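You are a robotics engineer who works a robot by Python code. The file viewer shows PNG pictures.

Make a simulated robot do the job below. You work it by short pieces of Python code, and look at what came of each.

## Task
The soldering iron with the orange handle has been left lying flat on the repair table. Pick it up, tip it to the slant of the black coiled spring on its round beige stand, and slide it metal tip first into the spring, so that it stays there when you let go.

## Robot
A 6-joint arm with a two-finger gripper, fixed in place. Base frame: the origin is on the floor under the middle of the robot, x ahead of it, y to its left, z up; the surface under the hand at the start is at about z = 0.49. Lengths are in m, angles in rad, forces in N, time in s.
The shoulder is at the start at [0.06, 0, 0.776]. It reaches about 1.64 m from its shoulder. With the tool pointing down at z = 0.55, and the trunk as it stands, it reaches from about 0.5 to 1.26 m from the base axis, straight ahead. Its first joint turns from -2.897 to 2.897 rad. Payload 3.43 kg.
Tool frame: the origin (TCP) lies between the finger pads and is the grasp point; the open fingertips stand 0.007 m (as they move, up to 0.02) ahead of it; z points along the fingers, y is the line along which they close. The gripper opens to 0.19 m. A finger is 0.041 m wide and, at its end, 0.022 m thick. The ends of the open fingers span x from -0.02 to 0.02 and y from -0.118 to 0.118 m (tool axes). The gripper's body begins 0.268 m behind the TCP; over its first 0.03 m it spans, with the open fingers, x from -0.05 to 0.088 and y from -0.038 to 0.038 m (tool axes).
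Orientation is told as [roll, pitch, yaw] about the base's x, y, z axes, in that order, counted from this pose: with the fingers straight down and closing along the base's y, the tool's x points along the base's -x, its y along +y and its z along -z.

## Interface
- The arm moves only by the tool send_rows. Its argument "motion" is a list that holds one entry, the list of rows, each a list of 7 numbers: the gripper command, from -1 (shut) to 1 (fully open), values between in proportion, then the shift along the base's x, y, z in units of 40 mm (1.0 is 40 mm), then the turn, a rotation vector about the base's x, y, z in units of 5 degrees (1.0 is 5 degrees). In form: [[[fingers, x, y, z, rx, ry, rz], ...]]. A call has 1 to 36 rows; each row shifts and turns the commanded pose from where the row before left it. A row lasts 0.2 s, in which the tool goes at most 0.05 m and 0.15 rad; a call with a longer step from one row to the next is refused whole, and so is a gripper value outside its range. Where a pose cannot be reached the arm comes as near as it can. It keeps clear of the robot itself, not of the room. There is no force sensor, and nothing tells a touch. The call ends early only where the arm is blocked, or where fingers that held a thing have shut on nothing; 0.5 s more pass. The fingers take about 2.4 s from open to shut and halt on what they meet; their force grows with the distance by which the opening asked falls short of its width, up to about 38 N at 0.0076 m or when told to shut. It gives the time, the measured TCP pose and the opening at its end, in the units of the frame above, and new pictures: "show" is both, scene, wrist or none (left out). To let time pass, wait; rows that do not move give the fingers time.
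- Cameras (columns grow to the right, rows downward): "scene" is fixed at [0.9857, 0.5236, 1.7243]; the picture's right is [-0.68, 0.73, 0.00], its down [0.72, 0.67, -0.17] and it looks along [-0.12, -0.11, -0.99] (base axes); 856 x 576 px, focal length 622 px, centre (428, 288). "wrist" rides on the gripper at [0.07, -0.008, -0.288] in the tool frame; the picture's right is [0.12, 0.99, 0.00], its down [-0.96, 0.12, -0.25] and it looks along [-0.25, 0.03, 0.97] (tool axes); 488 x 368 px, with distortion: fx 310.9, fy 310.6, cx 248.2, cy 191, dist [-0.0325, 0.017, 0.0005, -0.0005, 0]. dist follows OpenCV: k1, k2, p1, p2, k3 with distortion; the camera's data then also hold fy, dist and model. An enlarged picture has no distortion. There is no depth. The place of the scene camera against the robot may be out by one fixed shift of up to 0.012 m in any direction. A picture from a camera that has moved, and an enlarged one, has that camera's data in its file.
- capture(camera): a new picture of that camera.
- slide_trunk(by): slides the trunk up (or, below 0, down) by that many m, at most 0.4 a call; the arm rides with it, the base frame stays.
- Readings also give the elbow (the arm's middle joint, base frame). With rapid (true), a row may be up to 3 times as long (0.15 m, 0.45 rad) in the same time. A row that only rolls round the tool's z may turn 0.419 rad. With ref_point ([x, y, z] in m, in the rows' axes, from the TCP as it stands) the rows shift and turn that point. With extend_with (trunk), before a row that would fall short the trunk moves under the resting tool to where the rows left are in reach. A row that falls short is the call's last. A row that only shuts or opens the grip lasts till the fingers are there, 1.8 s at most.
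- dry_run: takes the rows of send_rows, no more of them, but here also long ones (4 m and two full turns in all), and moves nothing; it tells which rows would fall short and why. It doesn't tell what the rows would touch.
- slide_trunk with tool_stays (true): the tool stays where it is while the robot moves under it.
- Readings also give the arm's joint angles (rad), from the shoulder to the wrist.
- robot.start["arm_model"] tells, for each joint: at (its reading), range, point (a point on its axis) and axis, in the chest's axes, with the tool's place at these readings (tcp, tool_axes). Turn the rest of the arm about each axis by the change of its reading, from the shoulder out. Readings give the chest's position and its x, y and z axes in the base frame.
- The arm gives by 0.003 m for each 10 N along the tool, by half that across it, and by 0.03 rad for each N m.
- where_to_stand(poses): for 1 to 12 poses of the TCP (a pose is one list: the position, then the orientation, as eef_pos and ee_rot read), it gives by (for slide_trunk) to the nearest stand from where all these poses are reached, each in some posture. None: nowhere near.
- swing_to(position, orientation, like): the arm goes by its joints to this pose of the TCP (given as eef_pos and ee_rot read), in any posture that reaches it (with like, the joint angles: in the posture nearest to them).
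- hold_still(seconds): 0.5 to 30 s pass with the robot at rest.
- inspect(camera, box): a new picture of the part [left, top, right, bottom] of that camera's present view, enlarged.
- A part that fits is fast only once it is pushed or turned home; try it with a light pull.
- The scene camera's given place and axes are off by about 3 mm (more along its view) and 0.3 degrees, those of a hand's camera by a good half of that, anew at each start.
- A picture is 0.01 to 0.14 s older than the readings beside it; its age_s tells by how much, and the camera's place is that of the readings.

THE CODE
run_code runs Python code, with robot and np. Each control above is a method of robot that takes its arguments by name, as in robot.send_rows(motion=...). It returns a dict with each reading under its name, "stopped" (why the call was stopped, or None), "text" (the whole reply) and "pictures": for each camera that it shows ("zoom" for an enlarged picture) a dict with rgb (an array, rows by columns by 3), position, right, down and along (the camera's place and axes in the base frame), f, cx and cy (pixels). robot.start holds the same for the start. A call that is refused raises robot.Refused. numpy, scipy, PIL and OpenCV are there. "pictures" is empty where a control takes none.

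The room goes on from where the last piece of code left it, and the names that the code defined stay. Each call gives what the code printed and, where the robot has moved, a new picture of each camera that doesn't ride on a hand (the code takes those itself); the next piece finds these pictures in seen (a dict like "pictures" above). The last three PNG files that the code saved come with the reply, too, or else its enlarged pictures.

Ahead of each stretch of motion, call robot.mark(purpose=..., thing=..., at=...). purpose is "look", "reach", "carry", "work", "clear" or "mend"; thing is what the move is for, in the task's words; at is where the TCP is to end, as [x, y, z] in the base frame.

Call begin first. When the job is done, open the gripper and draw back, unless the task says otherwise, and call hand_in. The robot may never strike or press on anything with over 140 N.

Request:
begin()

```text
The code runs in /workdir/runs/start0.
t: 0.0
eef_pos: [0.8107, 0.2053, 1.1318]
ee_rot: [0.0, -0.002, 0.0]
opening: 0.1899
joint angles: [-0.267, 0.335, 0.0, 1.094, 0.0, 1.71, 0.267]
elbow: [0.3283, 0.075, 1.4299]
trunk travel left (down, up): [-0.151, 0.089]
chest position: [0.0001, 0.0007, 0.7765]
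chest axes: [[1.0, 0.0, -0.0001], [0.0, 1.0, -0.0001], [0.0001, 0.0001, 1.0]]
at 0 s; pictures: scene
```

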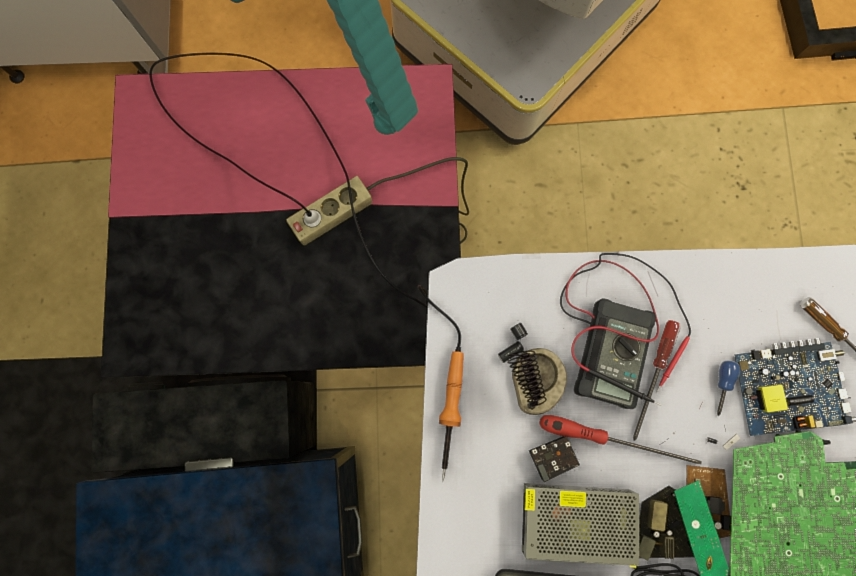

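```python
import numpy as np
from PIL import Image
print({k:v for k,v in robot.start.items() if k not in('pictures',)})
p=robot.start['pictures']['scene']; print({k:v for k,v in p.items() if k!='rgb'})
z1=robot.inspect(camera='scene',box=[400,300,600,500]); 
print(z1['text']); print({k:(v if k!='rgb' else v.shape) for k,v in z1['pictures']['zoom'].items()})
z2=robot.inspect(camera='scene',box=[485,315,585,425])
w=robot.capture(camera='wrist')
print({k:(v if k!='rgb' else v.shape) for k,v in w['pictures']['wrist'].items()})
Image.fromarray(z1['pictures']['zoom']['rgb']).save('z1.png')
Image.fromarray(z2['pictures']['zoom']['rgb']).save('z2.png')
Image.fromarray(w['pictures']['wrist']['rgb']).save('w.png')
```

```text
{'stopped': None, 'text': 't: 0.0\neef_pos: [0.8107, 0.2053, 1.1318]\nee_rot: [0.0, -0.002, 0.0]\nopening: 0.1899\njoint angles: [-0.267, 0.335, 0.0, 1.094, 0.0, 1.71, 0.267]\nelbow: [0.3283, 0.075, 1.4299]\ntrunk travel left (down, up): [-0.151, 0.089]\nchest position: [0.0001, 0.0007, 0.7765]\nchest axes: [[1.0, 0.0, -0.0001], [0.0, 1.0, -0.0001], [0.0001, 0.0001, 1.0]]', 't': 0.0, 'eef_pos': [0.8107, 0.2053, 1.1318], 'ee_rot': [0.0, -0.002, 0.0], 'opening': 0.1899, 'joint angles': [-0.267, 0.335, 0.0, 1.094, 0.0, 1.71, 0.267], 'elbow': [0.3283, 0.075, 1.4299], 'trunk travel left (down, up)': [-0.151, 0.089], 'chest position': [0.0001, 0.0007, 0.7765], 'chest axes': [[1.0, 0.0, -0.0001], [0.0, 1.0, -0.0001], [0.0001, 0.0001, 1.0]], 'arm_model': {'at': [-0.26773, 0.33545, 0.0, 1.09502, 0.0, 1.7113, 0.26773], 'range': [[-2.86234, 2.86234], [-1.46608, 2.05949], [0.0, 0.0], [0.03491, 2.56563], [-2.86234, 2.86234], [-2.00713, 2.00713], [-3.00197, 3.00197]], 'point': [[0.06, -0.0001, -0.2143], [0.0599, -0.0001, 0.0001], [0.1273, 0.0184, 0.2006], [0.3279, 0.0733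, 0.6526], [0.478, 0.1145, 0.7227], [0.8107, 0.2058, 0.7715], [0.8107, 0.2058, 0.7015]], 'axis': [[0.0001, 0.0001, -1.0], [-0.2646, 0.9644, 0.0001], [0.0, 0.0, 0.0], [-0.2646, 0.9644, 0.0001], [0.9549, 0.262, 0.1401], [-0.2646, 0.9644, 0.0001], [0.0001, 0.0001, -1.0]], 'slides': [False, False, False, False, False, False, False], 'tcp': [0.8107, 0.2058, 0.3565], 'tool_axes': [[-1.0, -0.0001, -0.0001], [-0.0001, 1.0, 0.0001], [0.0001, 0.0001, -1.0]]}}
{'position': array([0.9857, 0.5236, 1.7243]), 'right': array([-0.6821,  0.7313,  0.    ]), 'down': array([ 0.7213,  0.6727, -0.1651]), 'along': array([-0.1208, -0.1126, -0.9863]), 'f': 622.1, 'cx': 428.0, 'cy': 288.0, 'age_s': 0.096}
2.88 times; it has an f, cx and cy of its own
{'position': array([0.9857, 0.5236, 1.7243]), 'right': array([-0.6821,  0.7313,  0.    ]), 'down': array([ 0.7213,  0.6727, -0.1651]), 'along': array([-0.1208, -0.1126, -0.9863]), 'f': 1791.7, 'cx': 220.6, 'cy': -34.6, 'age_s': 0.096, 'rgb': (576, 856, 3)}
{'position': array([0.7415, 0.1961, 1.4194]), 'right': array([-0.1205,  0.9927, -0.001 ]), 'down': array([0.9616, 0.1169, 0.2483]), 'along': array([ 0.2465,  0.0289, -0.9687]), 'f': 310.9, 'cx': 248.2, 'cy': 191.0, 'fy': 310.6, 'dist': array([-0.0325,  0.017 ,  0.0005, -0.0005,  0.    ]), 'model': 'radial', 'age_s': 0.046, 'rgb': (368, 488, 3)}
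at 0 s; pictures: z1.png, z2.png, w.png
```

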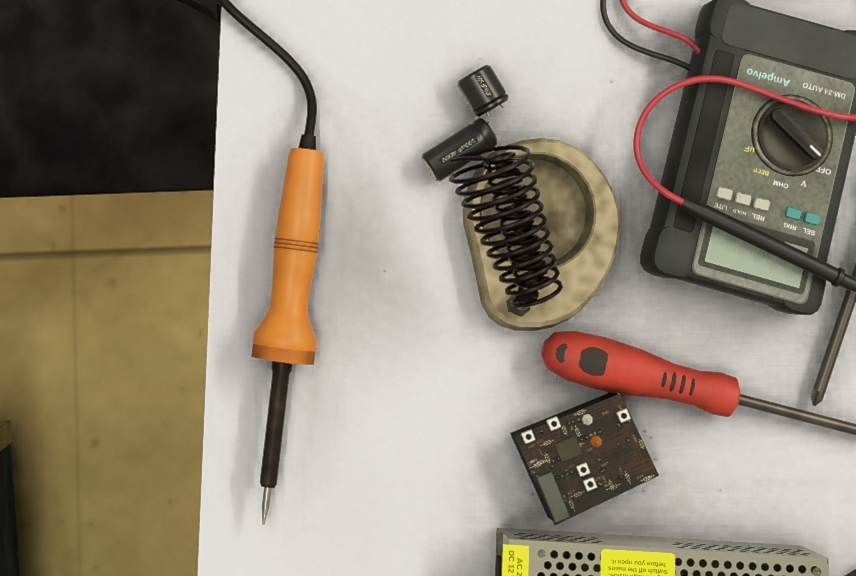

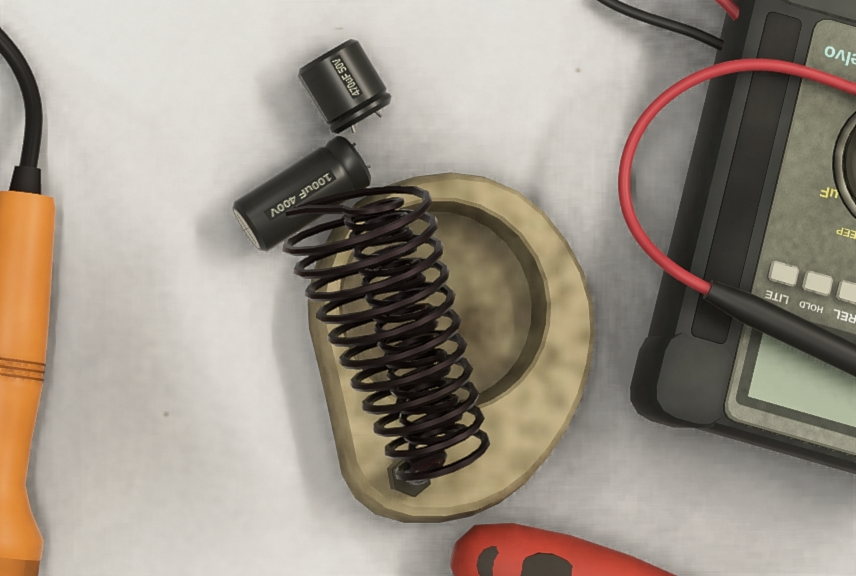

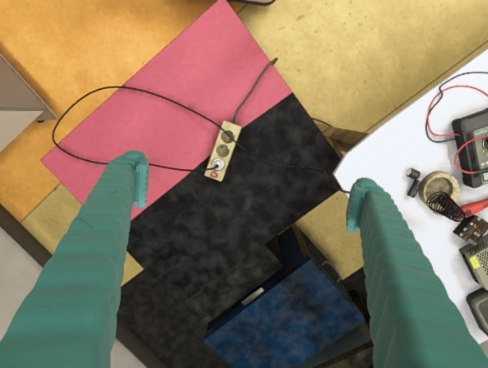

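```python
def cam(p): return {k:v for k,v in p.items() if k!='rgb'}
def zoom(camera,box,name=None):
    r=robot.inspect(camera=camera,box=box); p=r['pictures']['zoom']
    if name: Image.fromarray(p['rgb']).save(name)
    print(name,r['text'],cam(p),p['rgb'].shape)
    return p
wz1=zoom('wrist',[400,160,488,240],'wz1.png')
wz2=zoom('wrist',[320,60,488,280],'wz2.png')
sz1=zoom('scene',[492,338,580,424],'sz1.png')
```

```text
wz1.png 4.58 times; it has an f, cx and cy of its own {'position': array([0.7415, 0.1961, 1.4194]), 'right': array([-0.1205,  0.9927, -0.001 ]), 'down': array([0.9616, 0.1169, 0.2483]), 'along': array([ 0.2465,  0.0289, -0.9687]), 'f': 1424.6, 'cx': -664.3, 'cy': 144.7, 'age_s': 0.046} (372, 488, 3)
wz2.png 1.66 times; it has an f, cx and cy of its own {'position': array([0.7415, 0.1961, 1.4194]), 'right': array([-0.1205,  0.9927, -0.001 ]), 'down': array([0.9616, 0.1169, 0.2483]), 'along': array([ 0.2465,  0.0289, -0.9687]), 'f': 517.5, 'cx': 60.3, 'cy': 222.0, 'age_s': 0.046} (372, 488, 3)
sz1.png 6.70 times; it has an f, cx and cy of its own {'position': array([0.9857, 0.5236, 1.7243]), 'right': array([-0.6821,  0.7313,  0.    ]), 'down': array([ 0.7213,  0.6727, -0.1651]), 'along': array([-0.1208, -0.1126, -0.9863]), 'f': 4166.9, 'cx': -295.3, 'cy': -334.9, 'age_s': 0.096} (576, 856, 3)
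at 0 s; pictures: wz1.png, wz2.png, sz1.png
```

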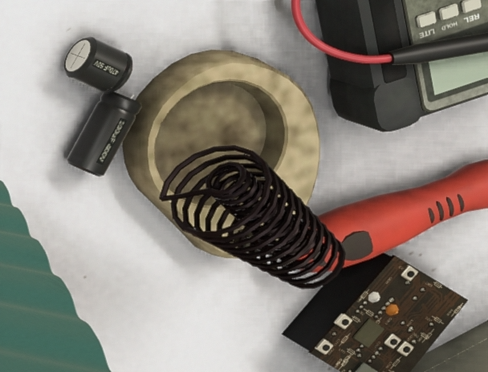

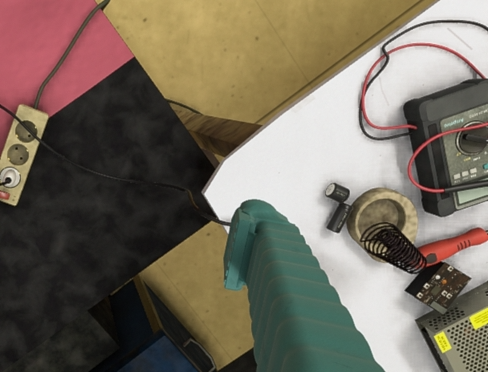

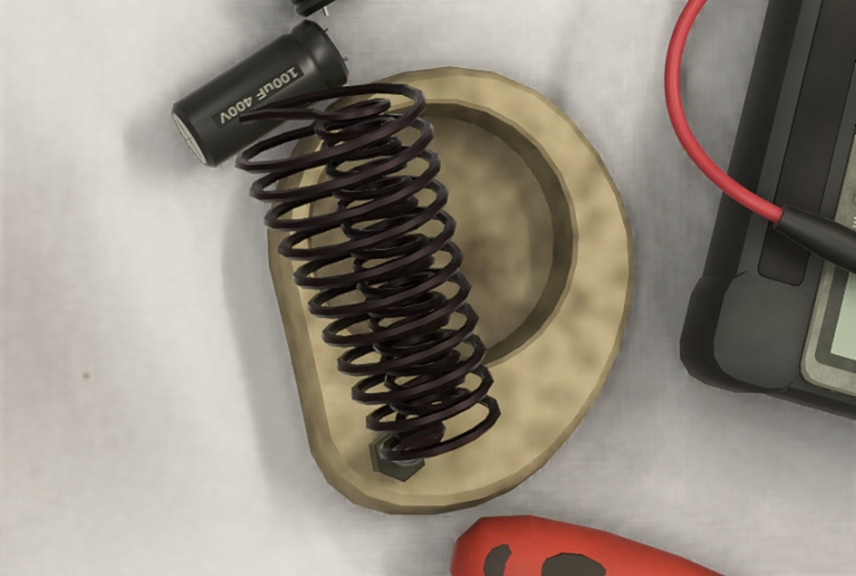

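```python
def ray(p,u,v):
    d=np.array(p['along'])+np.array(p['right'])*(u-p['cx'])/p['f']+np.array(p['down'])*(v-p['cy'])/p.get('fy',p['f'])
    return np.array(p['position'],float),d/np.linalg.norm(d)
def proj(p,X):
    d=np.asarray(X,float)-p['position']
    z=d@p['along']
    return np.stack([p['cx']+p['f']*(d@p['right'])/z,p['cy']+p.get('fy',p['f'])*(d@p['down'])/z],-1)
def tri(*obs):
    A=np.zeros((3,3));b=np.zeros(3);rs=[ray(*o) for o in obs]
    for o,d in rs:
        M=np.eye(3)-np.outer(d,d);A+=M;b+=M@o
    X=np.linalg.solve(A,b)
    return X,[np.linalg.norm(np.cross(X-o,d)) for o,d in rs]
def onz(p,u,v,z):
    o,d=ray(p,u,v);return o+d*(z-o[2])/d[2]
np.set_printoptions(precision=4,suppress=True)
Z1=z1['pictures']['zoom'];Z2=z2['pictures']['zoom'];S0=robot.start['pictures']['scene']
for a,b in [((392,309),(597,441)),((375,297),(587,420)),((409,273),(624,415)),((343,322),(554,424)),((325,348),(528,436)),((392,340),(583,469)),((406,349),(590,484)),((357,245),(594,361))]:
    print(tri((wz1,*a),(Z1,*b)))
print('corner',tri((wz2,202,193),(S0,429,272)),tri((wz2,220,163),(S0,460,258)))
print('mouth',tri((wz1,228,180),(sz1,353,115)))
print('kink',tri((wz1,163,197),(sz1,240,118)))
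print('bottom',tri((wz1,310,258),(sz1,437,428)))
```

```text
(array([0.921 , 0.7231, 0.784 ]), [np.float64(0.0018825903057729156), np.float64(0.0018825903057730384)])
(array([0.9163, 0.7126, 0.7844]), [np.float64(0.0014759381692243663), np.float64(0.00147593816922471)])
(array([0.9021, 0.7243, 0.7855]), [np.float64(0.001954080211571846), np.float64(0.001954080211571991)])
(array([0.9298, 0.7012, 0.785 ]), [np.float64(0.0020185540704557403), np.float64(0.0020185540704554545)])
(array([0.9433, 0.6952, 0.7867]), [np.float64(0.0018895783747962832), np.float64(0.0018895783747961987)])
(array([0.9362, 0.7268, 0.785 ]), [np.float64(0.001652912792566054), np.float64(0.0016529127925661135)])
(array([0.9394, 0.734 , 0.7861]), [np.float64(0.0017288427173591384), np.float64(0.0017288427173587368)])
(array([0.8919, 0.6956, 0.7856]), [np.float64(0.001573372842669012), np.float64(0.0015733728426689853)])
corner (array([0.8482, 0.3958, 0.7551]), [np.float64(0.0014077427217140624), np.float64(0.0014077427217139304)]) (array([0.8025, 0.4138, 0.7567]), [np.float64(0.006422758828252263), np.float64(0.006422758828252293)])
mouth (array([0.8565, 0.5875, 0.8441]), [np.float64(0.0016604435245063858), np.float64(0.0016604435245065126)])
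kink (array([0.8708, 0.5716, 0.8292]), [np.float64(0.0011347197582957116), np.float64(0.0011347197582957458)])
bottom (array([0.8909, 0.6459, 0.825 ]), [np.float64(0.0014692733253507848), np.float64(0.001469273325350656)])
at 0 s; pictures: none, as the robot has not moved
```

```python
si1=zoom('scene',[410,340,500,430],'si1.png')
si2=zoom('scene',[400,405,490,495],'si2.png')
si3=zoom('scene',[280,160,500,380],'si3.png')
for n,(u,v) in dict(rear=(307,150),rings=(297,245),waist=(290,312),collar=(283,362),barrel_end=(269,487),tip=(265,523)).items():
    print(n,onz(Z1,u,v,0.775))
```

```text
si1.png 6.40 times; it has an f, cx and cy of its own {'position': array([0.9857, 0.5236, 1.7243]), 'right': array([-0.6821,  0.7313,  0.    ]), 'down': array([ 0.7213,  0.6727, -0.1651]), 'along': array([-0.1208, -0.1126, -0.9863]), 'f': 3981.7, 'cx': 255.2, 'cy': -332.8, 'age_s': 0.096} (576, 856, 3)
si2.png 6.40 times; it has an f, cx and cy of its own {'position': array([0.9857, 0.5236, 1.7243]), 'right': array([-0.6821,  0.7313,  0.    ]), 'down': array([ 0.7213,  0.6727, -0.1651]), 'along': array([-0.1208, -0.1126, -0.9863]), 'f': 3981.7, 'cx': 319.2, 'cy': -748.8, 'age_s': 0.096} (576, 856, 3)
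si3.png 2.62 times; it has an f, cx and cy of its own {'position': array([0.9857, 0.5236, 1.7243]), 'right': array([-0.6821,  0.7313,  0.    ]), 'down': array([ 0.7213,  0.6727, -0.1651]), 'along': array([-0.1208, -0.1126, -0.9863]), 'f': 1628.9, 'cx': 527.5, 'cy': 335.1, 'age_s': 0.096} (576, 856, 3)
rear [0.9106 0.516  0.775 ]
rings [0.9507 0.5457 0.775 ]
waist [0.9785 0.5664 0.775 ]
collar [0.9997 0.5809 0.775 ]
barrel_end [1.0506 0.6181 0.775 ]
tip [1.0651 0.6287 0.775 ]
at 0 s; pictures: si1.png, si2.png, si3.png
```

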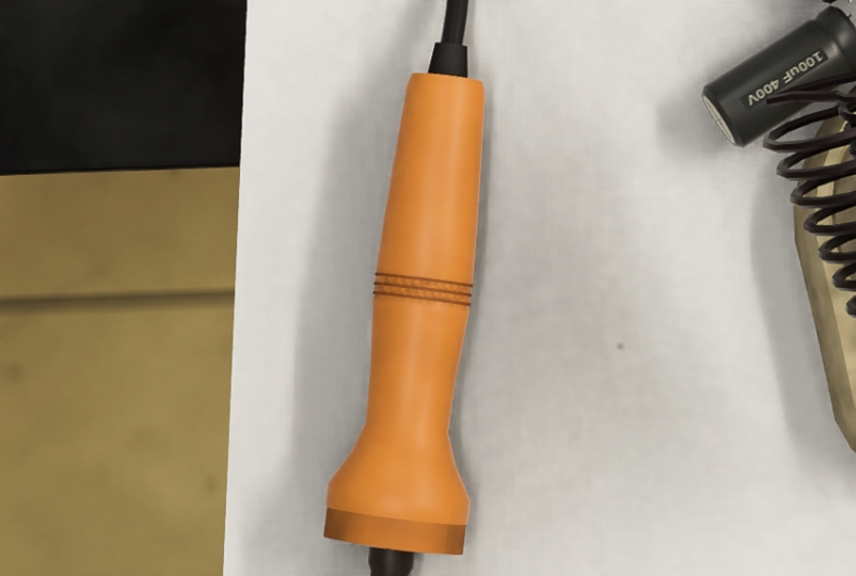

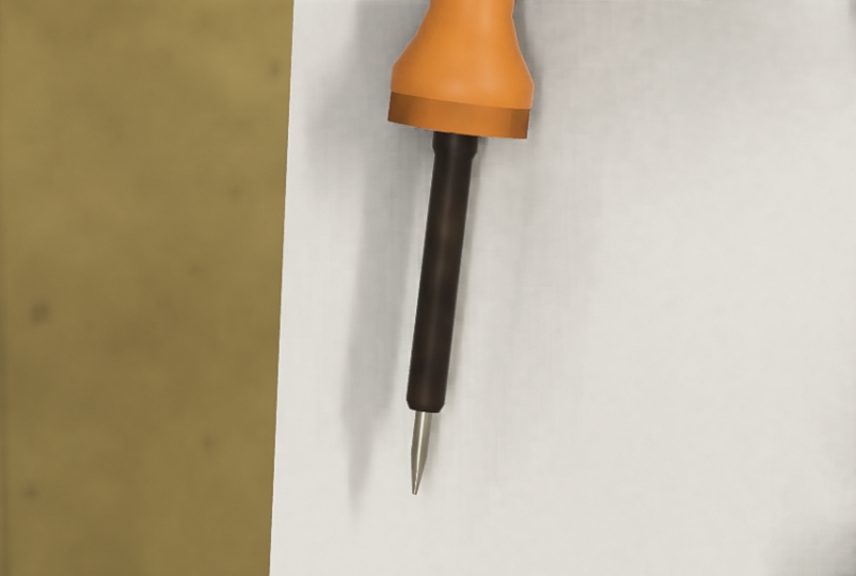

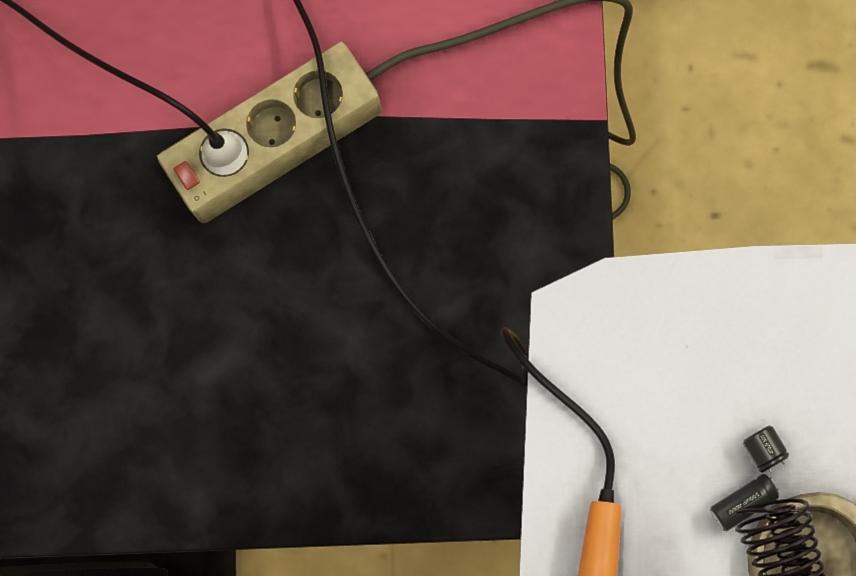

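```python
from scipy.spatial.transform import Rotation as Rot
R0=np.diag([-1.,1,-1])
def Rtool(rpy): return Rot.from_euler('xyz',rpy).as_matrix()@R0
def gcmd(op): return float(np.clip(2*op/0.19-1,-1,1))
def sm(t): return t*t*(3-2*t)
def rows_from(poses,gs):
    rows=[]
    for (p0,Ra),(p1,Rb),g in zip(poses[:-1],poses[1:],gs):
        rv=Rot.from_matrix(Rb@Ra.T).as_rotvec()
        rows.append([float(g)]+list(map(float,(p1-p0)/0.04))+list(map(float,rv/np.radians(5))))
    return rows
def line(p0,Ra,p1,Rb,n):
    rv=Rot.from_matrix(Rb@Ra.T).as_rotvec()
    return [(p0+(p1-p0)*sm(i/n),Rot.from_rotvec(rv*sm(i/n)).as_matrix()@Ra) for i in range(n+1)]
st=robot.start
p0=np.array(st['eef_pos']);Ra=Rtool([0,0,0])
yaw_i=np.radians(36.1)
p1=np.array([0.950,0.545,0.88]);Rb=Rtool([0,0,yaw_i])
n=16
rows=rows_from(line(p0,Ra,p1,Rb,n),[gcmd(0.07)]*n)
print(robot.dry_run(motion=[rows])['text'])
print(robot.where_to_stand(poses=[[0.95,0.545,0.78,0,0,yaw_i],[0.78,0.46,0.9,0,0.35,1.03],[0.83,0.54,0.87,0,0.35,1.03]])['text'])
```

```text
every row is in reach
by: None
at 0 s; pictures: scene
```

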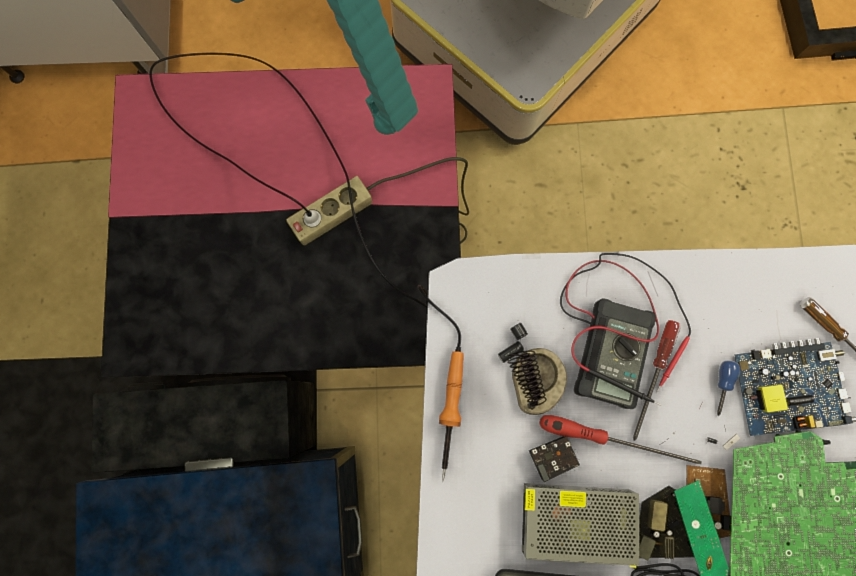

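```python
am=st['arm_model']
def fk(q,trunk=0):
    T=np.eye(4)
    for qi,a0,pt,ax in zip(q,am['at'],am['point'],am['axis']):
        ax=np.array(ax);pt=np.array(pt)
        if np.linalg.norm(ax)<.5: continue
        Rm=Rot.from_rotvec(ax/np.linalg.norm(ax)*(qi-a0)).as_matrix()
        M=np.eye(4);M[:3,:3]=Rm;M[:3,3]=pt-Rm@pt;T=T@M
    return T[:3,:3]@np.array(am['tcp'])+T[:3,3]+np.array([0,0,0.7765+trunk]),T[:3,:3]@np.array(am['tool_axes']).T
from scipy.optimize import least_squares
def ik(p,Rm,trunk=0):
    def f(x):
        P,Q=fk(np.insert(x,2,0),trunk);return np.r_[P-p,Rot.from_matrix(Q@Rm.T).as_rotvec()]
    s=least_squares(f,np.delete(am['at'],2));return np.insert(s.x,2,0),round(float(np.abs(s.fun).max()),4)
for pit in [0,-0.1,-0.2,-0.3,-0.4]:
    print('grasp',pit,ik(np.array([0.95,0.545,0.78]),Rtool([0,pit,yaw_i])),robot.where_to_stand(poses=[[0.95,0.545,0.78,0,pit,yaw_i]])['text'])
for pit in [0,0.1,0.2,0.3,0.35]:
    for P in ([0.78,0.46,0.9],[0.83,0.54,0.87]):
        print(P,pit,ik(np.array(P),Rtool([0,pit,1.03])),ik(np.array(P),Rtool([0,pit,1.03]),0.089)[0][5],robot.where_to_stand(poses=[P+[0,pit,1.03]])['text'])
```

```text
grasp 0 (array([-0.5495,  0.7806,  0.    ,  0.9821, -0.    ,  1.3792, -0.0804]), 0.0) by: 0.0
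grasp -0.1 (array([-0.5462,  0.7073,  0.    ,  1.1333,  0.0089,  1.2016, -0.0866]), 0.0) by: 0.0
grasp -0.2 (array([-0.5426,  0.6442,  0.    ,  1.269 ,  0.0202,  1.0296, -0.096 ]), 0.0) by: 0.0
grasp -0.3 (array([-0.5388,  0.5898,  0.    ,  1.3935,  0.0355,  0.86  , -0.1102]), 0.0) by: 0.0
grasp -0.4 (array([-0.5348,  0.5437,  0.    ,  1.5093,  0.058 ,  0.6914, -0.1324]), 0.0) by: 0.0
[0.78, 0.46, 0.9] 0 (array([-0.5686,  0.4431,  0.    ,  1.3777, -0.    ,  1.3212, -0.4612]), 0.0) 1.1648796047978096 by: 0.0
[0.83, 0.54, 0.87] 0 (array([-0.6117,  0.5828,  0.    ,  1.1903, -0.    ,  1.3688, -0.4182]), 0.0) 1.2152210209636305 by: 0.0
[0.78, 0.46, 0.9] 0.1 (array([-0.5893,  0.5   ,  0.    ,  1.2841, -0.0429,  1.4484, -0.4334]), 0.0) 1.2925420293778405 by: 0.0
[0.83, 0.54, 0.87] 0.1 (array([-0.6289,  0.6478,  0.    ,  1.0727, -0.0391,  1.5136, -0.397 ]), 0.0) 1.3577223146225634 by: 0.0
[0.78, 0.46, 0.9] 0.2 (array([-0.6082,  0.5605,  0.    ,  1.1887, -0.0814,  1.5756, -0.4146]), 0.0) 1.4198362078518931 by: 0.0
[0.83, 0.54, 0.87] 0.2 (array([-0.6446,  0.7193,  0.    ,  0.9461, -0.0751,  1.662 , -0.3851]), 0.0) 1.502087490200414 by: 0.0
[0.78, 0.46, 0.9] 0.3 (array([-0.6252,  0.624 ,  0.    ,  1.0914, -0.1177,  1.7027, -0.4039]), 0.0) 1.5464988712911876 by: 0.0
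[0.83, 0.54, 0.87] 0.3 (array([-0.659 ,  0.7989,  0.    ,  0.8057, -0.1107,  1.8165, -0.3828]), 0.0) 1.6493073534545417 by: 0.0
[0.78, 0.46, 0.9] 0.35 (array([-0.6331,  0.6569,  0.    ,  1.0419, -0.1355,  1.7661, -0.4015]), 0.0) 1.6095571021095585 by: 0.0
[0.83, 0.54, 0.87] 0.35 (array([-0.6656,  0.8429,  0.    ,  0.7275, -0.1294,  1.8977, -0.3857]), 0.0) 1.7245726588593027 by: None
at 0 s; pictures: scene
```

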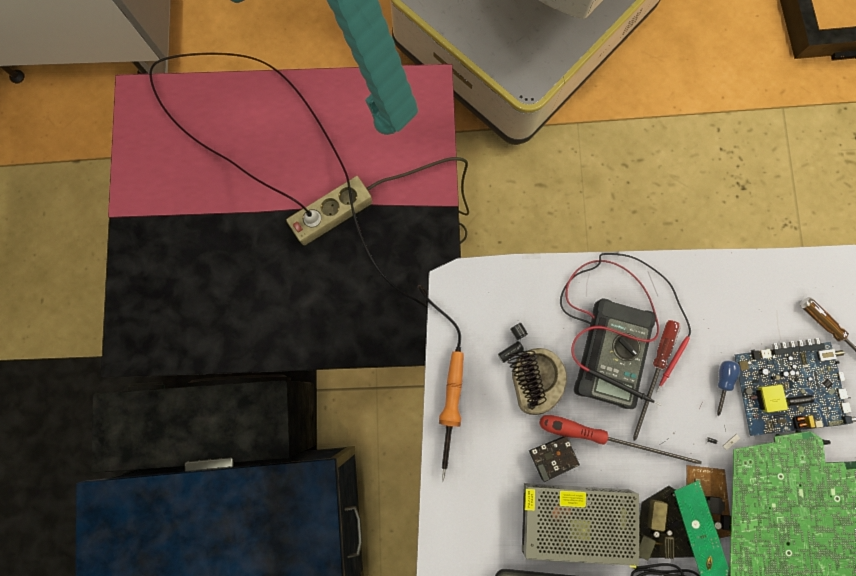

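```python
f1=zoom('scene',[345,60,435,150],'f1.png')
f2=zoom('wrist',[100,140,180,220],'f2.png')
ws0=zoom('wrist',[415,178,475,238])
Image.fromarray(ws0['rgb']).resize((976,744),Image.BICUBIC).save('ws0.png')
```

```text
f1.png 6.40 times; it has an f, cx and cy of its own {'position': array([0.9857, 0.5236, 1.7243]), 'right': array([-0.6821,  0.7313,  0.    ]), 'down': array([ 0.7213,  0.6727, -0.1651]), 'along': array([-0.1208, -0.1126, -0.9863]), 'f': 3981.7, 'cx': 671.2, 'cy': 1459.2, 'age_s': 0.096} (576, 856, 3)
f2.png 4.62 times; it has an f, cx and cy of its own {'position': array([0.7415, 0.1961, 1.4194]), 'right': array([-0.1205,  0.9927, -0.001 ]), 'down': array([0.9616, 0.1169, 0.2483]), 'along': array([ 0.2465,  0.0289, -0.9687]), 'f': 1436.5, 'cx': 746.3, 'cy': 237.6, 'age_s': 0.046} (372, 488, 3)
None 6.12 times; it has an f, cx and cy of its own {'position': array([0.7415, 0.1961, 1.4194]), 'right': array([-0.1205,  0.9927, -0.001 ]), 'down': array([0.9616, 0.1169, 0.2483]), 'along': array([ 0.2465,  0.0289, -0.9687]), 'f': 1903.4, 'cx': -975.5, 'cy': 81.1, 'age_s': 0.046} (372, 488, 3)
at 0 s; pictures: f1.png, f2.png, ws0.png
```

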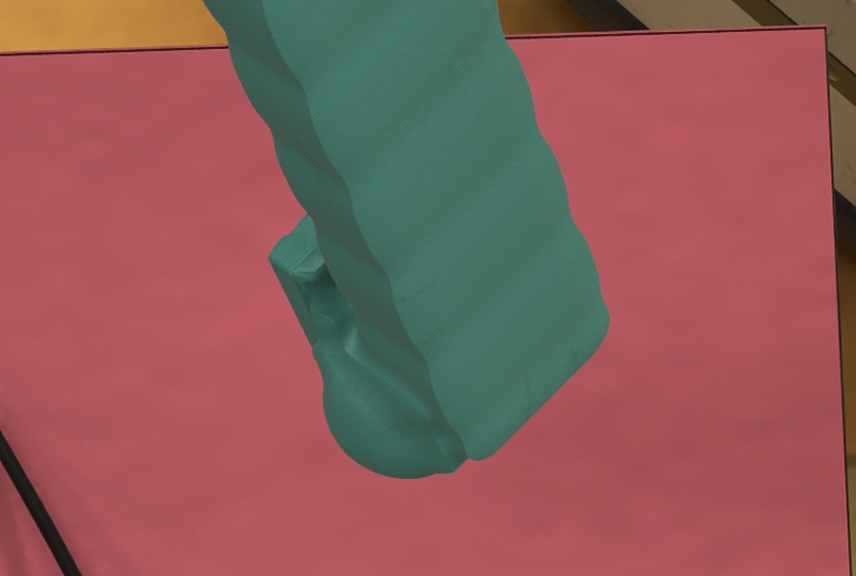

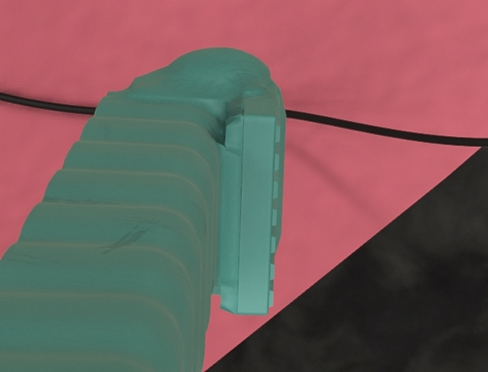

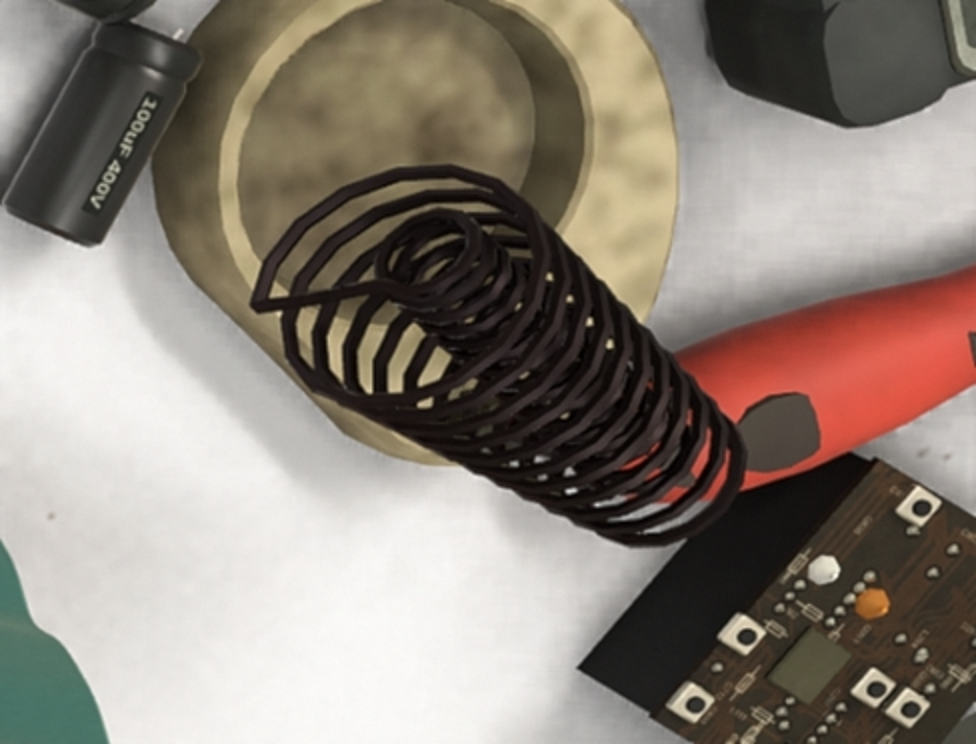

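```python
Rg=Rtool([0,-0.25,yaw_i])
p1=np.array([0.950,0.545,0.785])-0.09*Rg[:,2]
n=16
rows=rows_from(line(p0,Ra,p1,Rg,n),[gcmd(0.07)]*n)
d=robot.dry_run(motion=[rows])['text'];print(d)
assert 'every row' in d
robot.mark(purpose='reach',thing='soldering iron',at=[0.950,0.545,0.785])
r=robot.send_rows(motion=[rows],show='wrist');print(r['text'])
cmd_p,cmd_R=p1.copy(),Rg.copy()
W1=r['pictures']['wrist'];r1=r
Image.fromarray(W1['rgb']).resize((976,736),Image.BICUBIC).save('w1.png')
print(cam(W1))
```

```text
every row is in reach
t: 3.7
eef_pos: [0.933, 0.5322, 0.8721]
ee_rot: [-0.002, -0.246, 0.629]
opening: 0.0693
joint angles: [-0.539, 0.555, 0.0, 1.26, 0.024, 1.082, -0.099]
elbow: [0.4153, 0.2131, 1.3544]
joints allow a turn about the tool's z of: [2.967, -2.793]
trunk travel left (down, up): [-0.151, 0.089]
chest position: [0.0001, 0.0008, 0.7765]
chest axes: [[1.0, 0.0, -0.0001], [0.0, 1.0, -0.0003], [0.0001, 0.0003, 1.0]]
{'position': array([0.826 , 0.4451, 1.133 ]), 'right': array([-0.6775,  0.7349, -0.0307]), 'down': array([0.6375, 0.6075, 0.4737]), 'along': array([ 0.3667,  0.3014, -0.8801]), 'f': 310.9, 'cx': 248.2, 'cy': 191.0, 'fy': 310.6, 'dist': array([-0.0325,  0.017 ,  0.0005, -0.0005,  0.    ]), 'model': 'radial', 'age_s': 0.042}
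at 4 s; pictures: scene, w1.png
```

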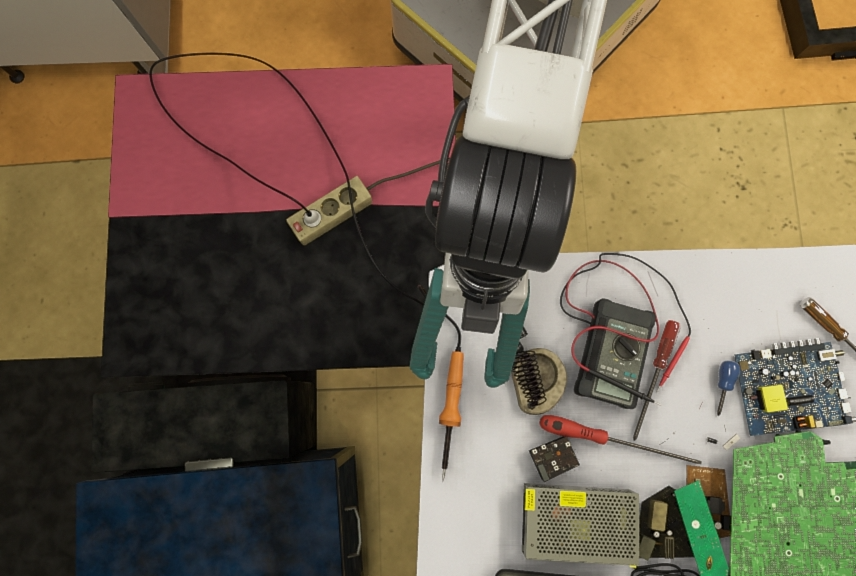

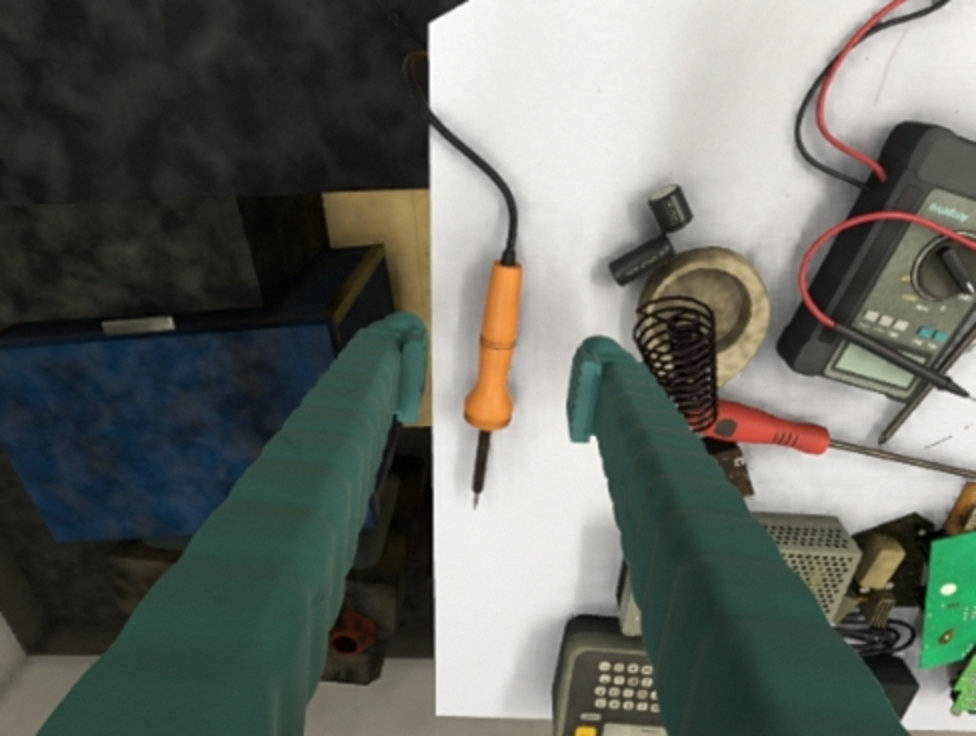

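```python
def zoom2(camera,box,name=None,s=2):
    p=robot.inspect(camera=camera,box=box)['pictures']['zoom']
    h,w=p['rgb'].shape[:2]
    q=dict(p);q['rgb']=np.array(Image.fromarray(p['rgb']).resize((w*s,h*s),Image.BICUBIC));q['f']=p['f']*s;q['cx']=p['cx']*s;q['cy']=p['cy']*s
    if name: Image.fromarray(q['rgb']).save(name)
    return q
def up(p,s=2):
    h,w=p['rgb'].shape[:2]
    q=dict(p);q['rgb']=np.array(Image.fromarray(p['rgb']).resize((w*s,h*s),Image.BICUBIC));q['f']=p['f']*s;q['cx']=p['cx']*s;q['cy']=p['cy']*s
    return q
WS0=up(ws0)
WS1=zoom2('wrist',[300,140,380,222],'ws1.png')
WI1=zoom2('wrist',[190,120,310,262],'wi1.png')
WT1=zoom2('wrist',[200,0,400,160],'wt1.png')
WM1=zoom2('wrist',[380,50,488,230])
WI1a=zoom2('wrist',[215,122,285,192]);WI1b=zoom2('wrist',[205,190,275,260])
```

```text
at 4 s; pictures: ws1.png, wi1.png, wt1.png
```

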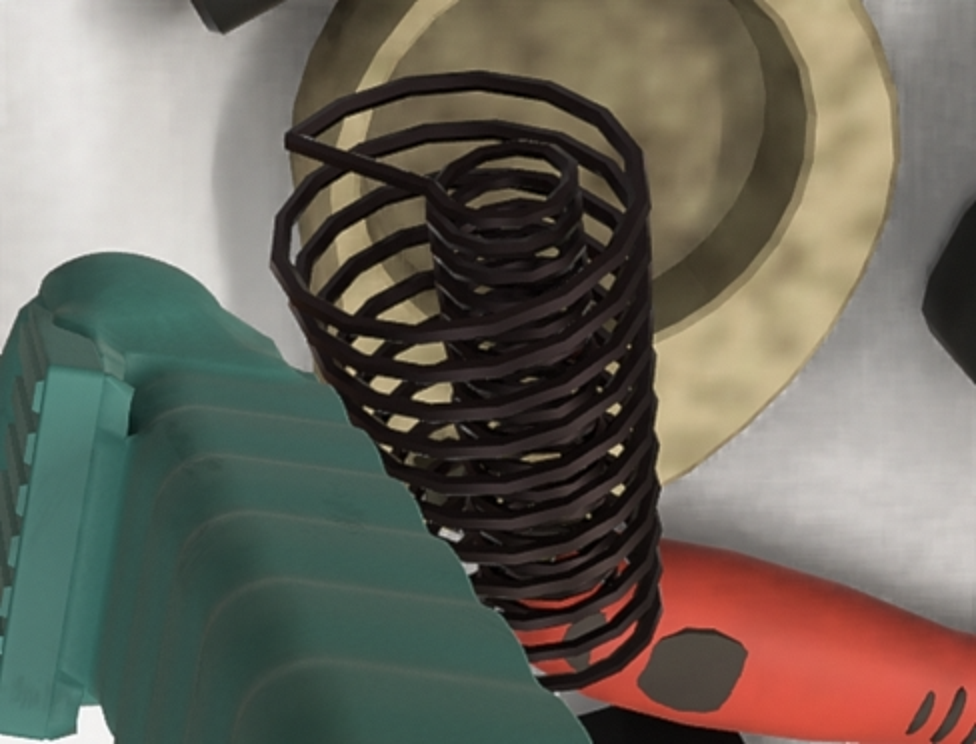

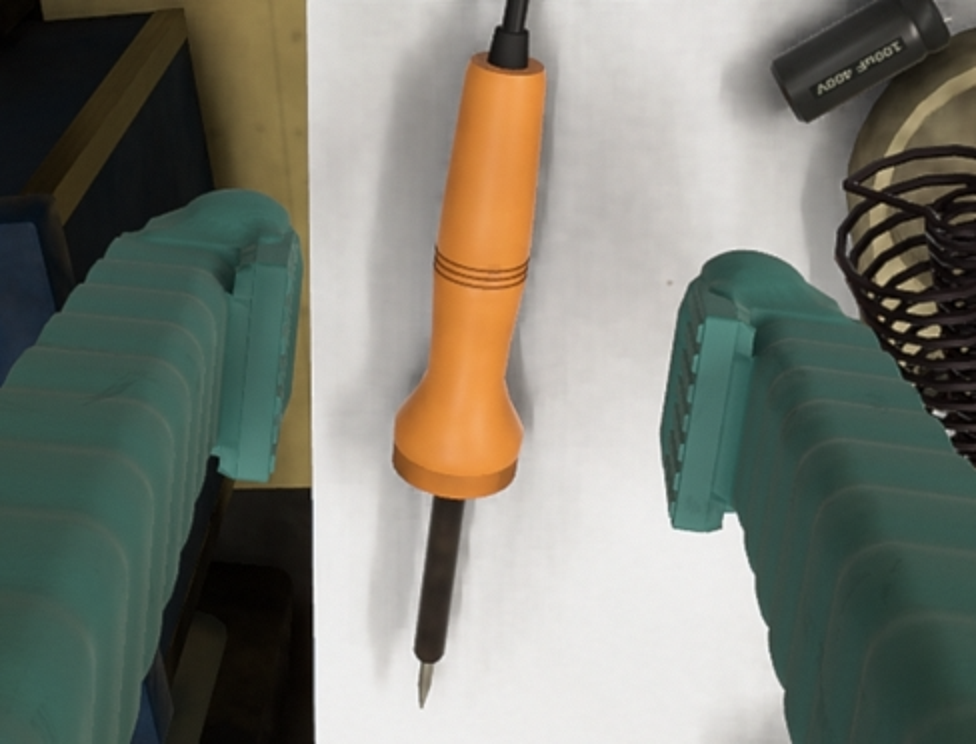

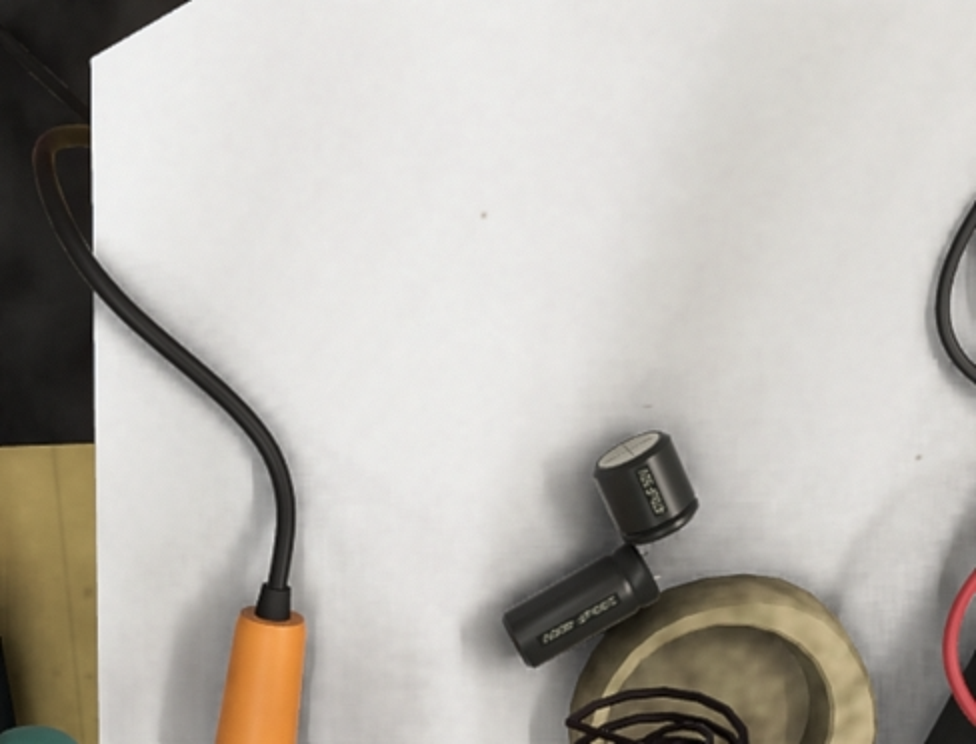

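```python
pts={
'speck':[(WI1,669,283),(WS0,51,516),(sz1,86,376)],
'kink':[(WS1,291,141),(WS0,259,303),(sz1,241,118)],
'blob':[(WS1,693,669),(WS0,779,432),(Z1,594,361)],
'corner':[(WT1,91,59),(wz2,204,192),(si3,532,292)],
}
for k,o in pts.items():
    print(k,'ww',tri(o[0],o[1]),'\n   w1s',tri(o[0],o[2]),'\n   w0s',tri(o[1],o[2]))
print('speck2',tri((WT1,918,457),(Z2,578,70)))
print('tip',tri((WI1,422,708),(si2,415,494)))
print('rear',tri((WI1,508,64),(si1,448,76)))
print('barrel end',tri((WI1,429,654),(si2,425,411)))
```

```text
speck ww (array([0.9343, 0.5957, 0.7463]), [np.float64(0.0010548345972031614), np.float64(0.0010548345972033423)]) 
   w1s (array([0.9286, 0.5891, 0.7629]), [np.float64(8.207403111727347e-05), np.float64(8.207403111722967e-05)]) 
   w0s (array([0.9299, 0.5883, 0.7605]), [np.float64(0.0016473299914265534), np.float64(0.0016473299914262194)])
kink ww (array([0.8734, 0.5777, 0.8188]), [np.float64(0.0008181527916929598), np.float64(0.0008181527916931161)]) 
   w1s (array([0.8703, 0.572 , 0.8332]), [np.float64(0.00020228512309739672), np.float64(0.0002022851230974224)]) 
   w0s (array([0.8708, 0.5716, 0.8292]), [np.float64(0.001332031545893464), np.float64(0.0013320315458931265)])
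blob ww (array([0.8911, 0.6895, 0.7933]), [np.float64(0.000795491562319308), np.float64(0.0007954915623191554)]) 
   w1s (array([0.8913, 0.696 , 0.7858]), [np.float64(0.0008127670015044717), np.float64(0.0008127670015047055)]) 
   w0s (array([0.892 , 0.6955, 0.7861]), [np.float64(0.0016403041428445907), np.float64(0.0016403041428445105)])
corner ww (array([0.8494, 0.4003, 0.7452]), [np.float64(8.854915455813528e-06), np.float64(8.854915455837145e-06)]) 
   w1s (array([0.848 , 0.4011, 0.7711]), [np.float64(0.002125101099329335), np.float64(0.00212510109932933)]) 
   w0s (array([0.8467, 0.3968, 0.7578]), [np.float64(0.0007062572918770524), np.float64(0.0007062572918769014)])
speck2 (array([0.7728, 0.6104, 0.765 ]), [np.float64(0.0013536015309060202), np.float64(0.0013536015309060995)])
tip (array([1.066 , 0.6292, 0.7741]), [np.float64(0.0003866127804277539), np.float64(0.0003866127804275276)])
rear (array([0.9105, 0.5165, 0.783 ]), [np.float64(0.0006337169474516053), np.float64(0.0006337169474516818)])
barrel end (array([1.051 , 0.6184, 0.7731]), [np.float64(0.00032841615266499154), np.float64(0.0003284161526650178)])
at 4 s; pictures: none, as the robot has not moved
```

```python
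SF1=zoom2('scene',[400,320,530,400],'sf1.png',s=2)
WFL=zoom2('wrist',[165,150,235,218],'wfl.png')
WFR=zoom2('wrist',[265,160,335,228],'wfr.png')
```

```text
at 4 s; pictures: sf1.png, wfl.png, wfr.png
```

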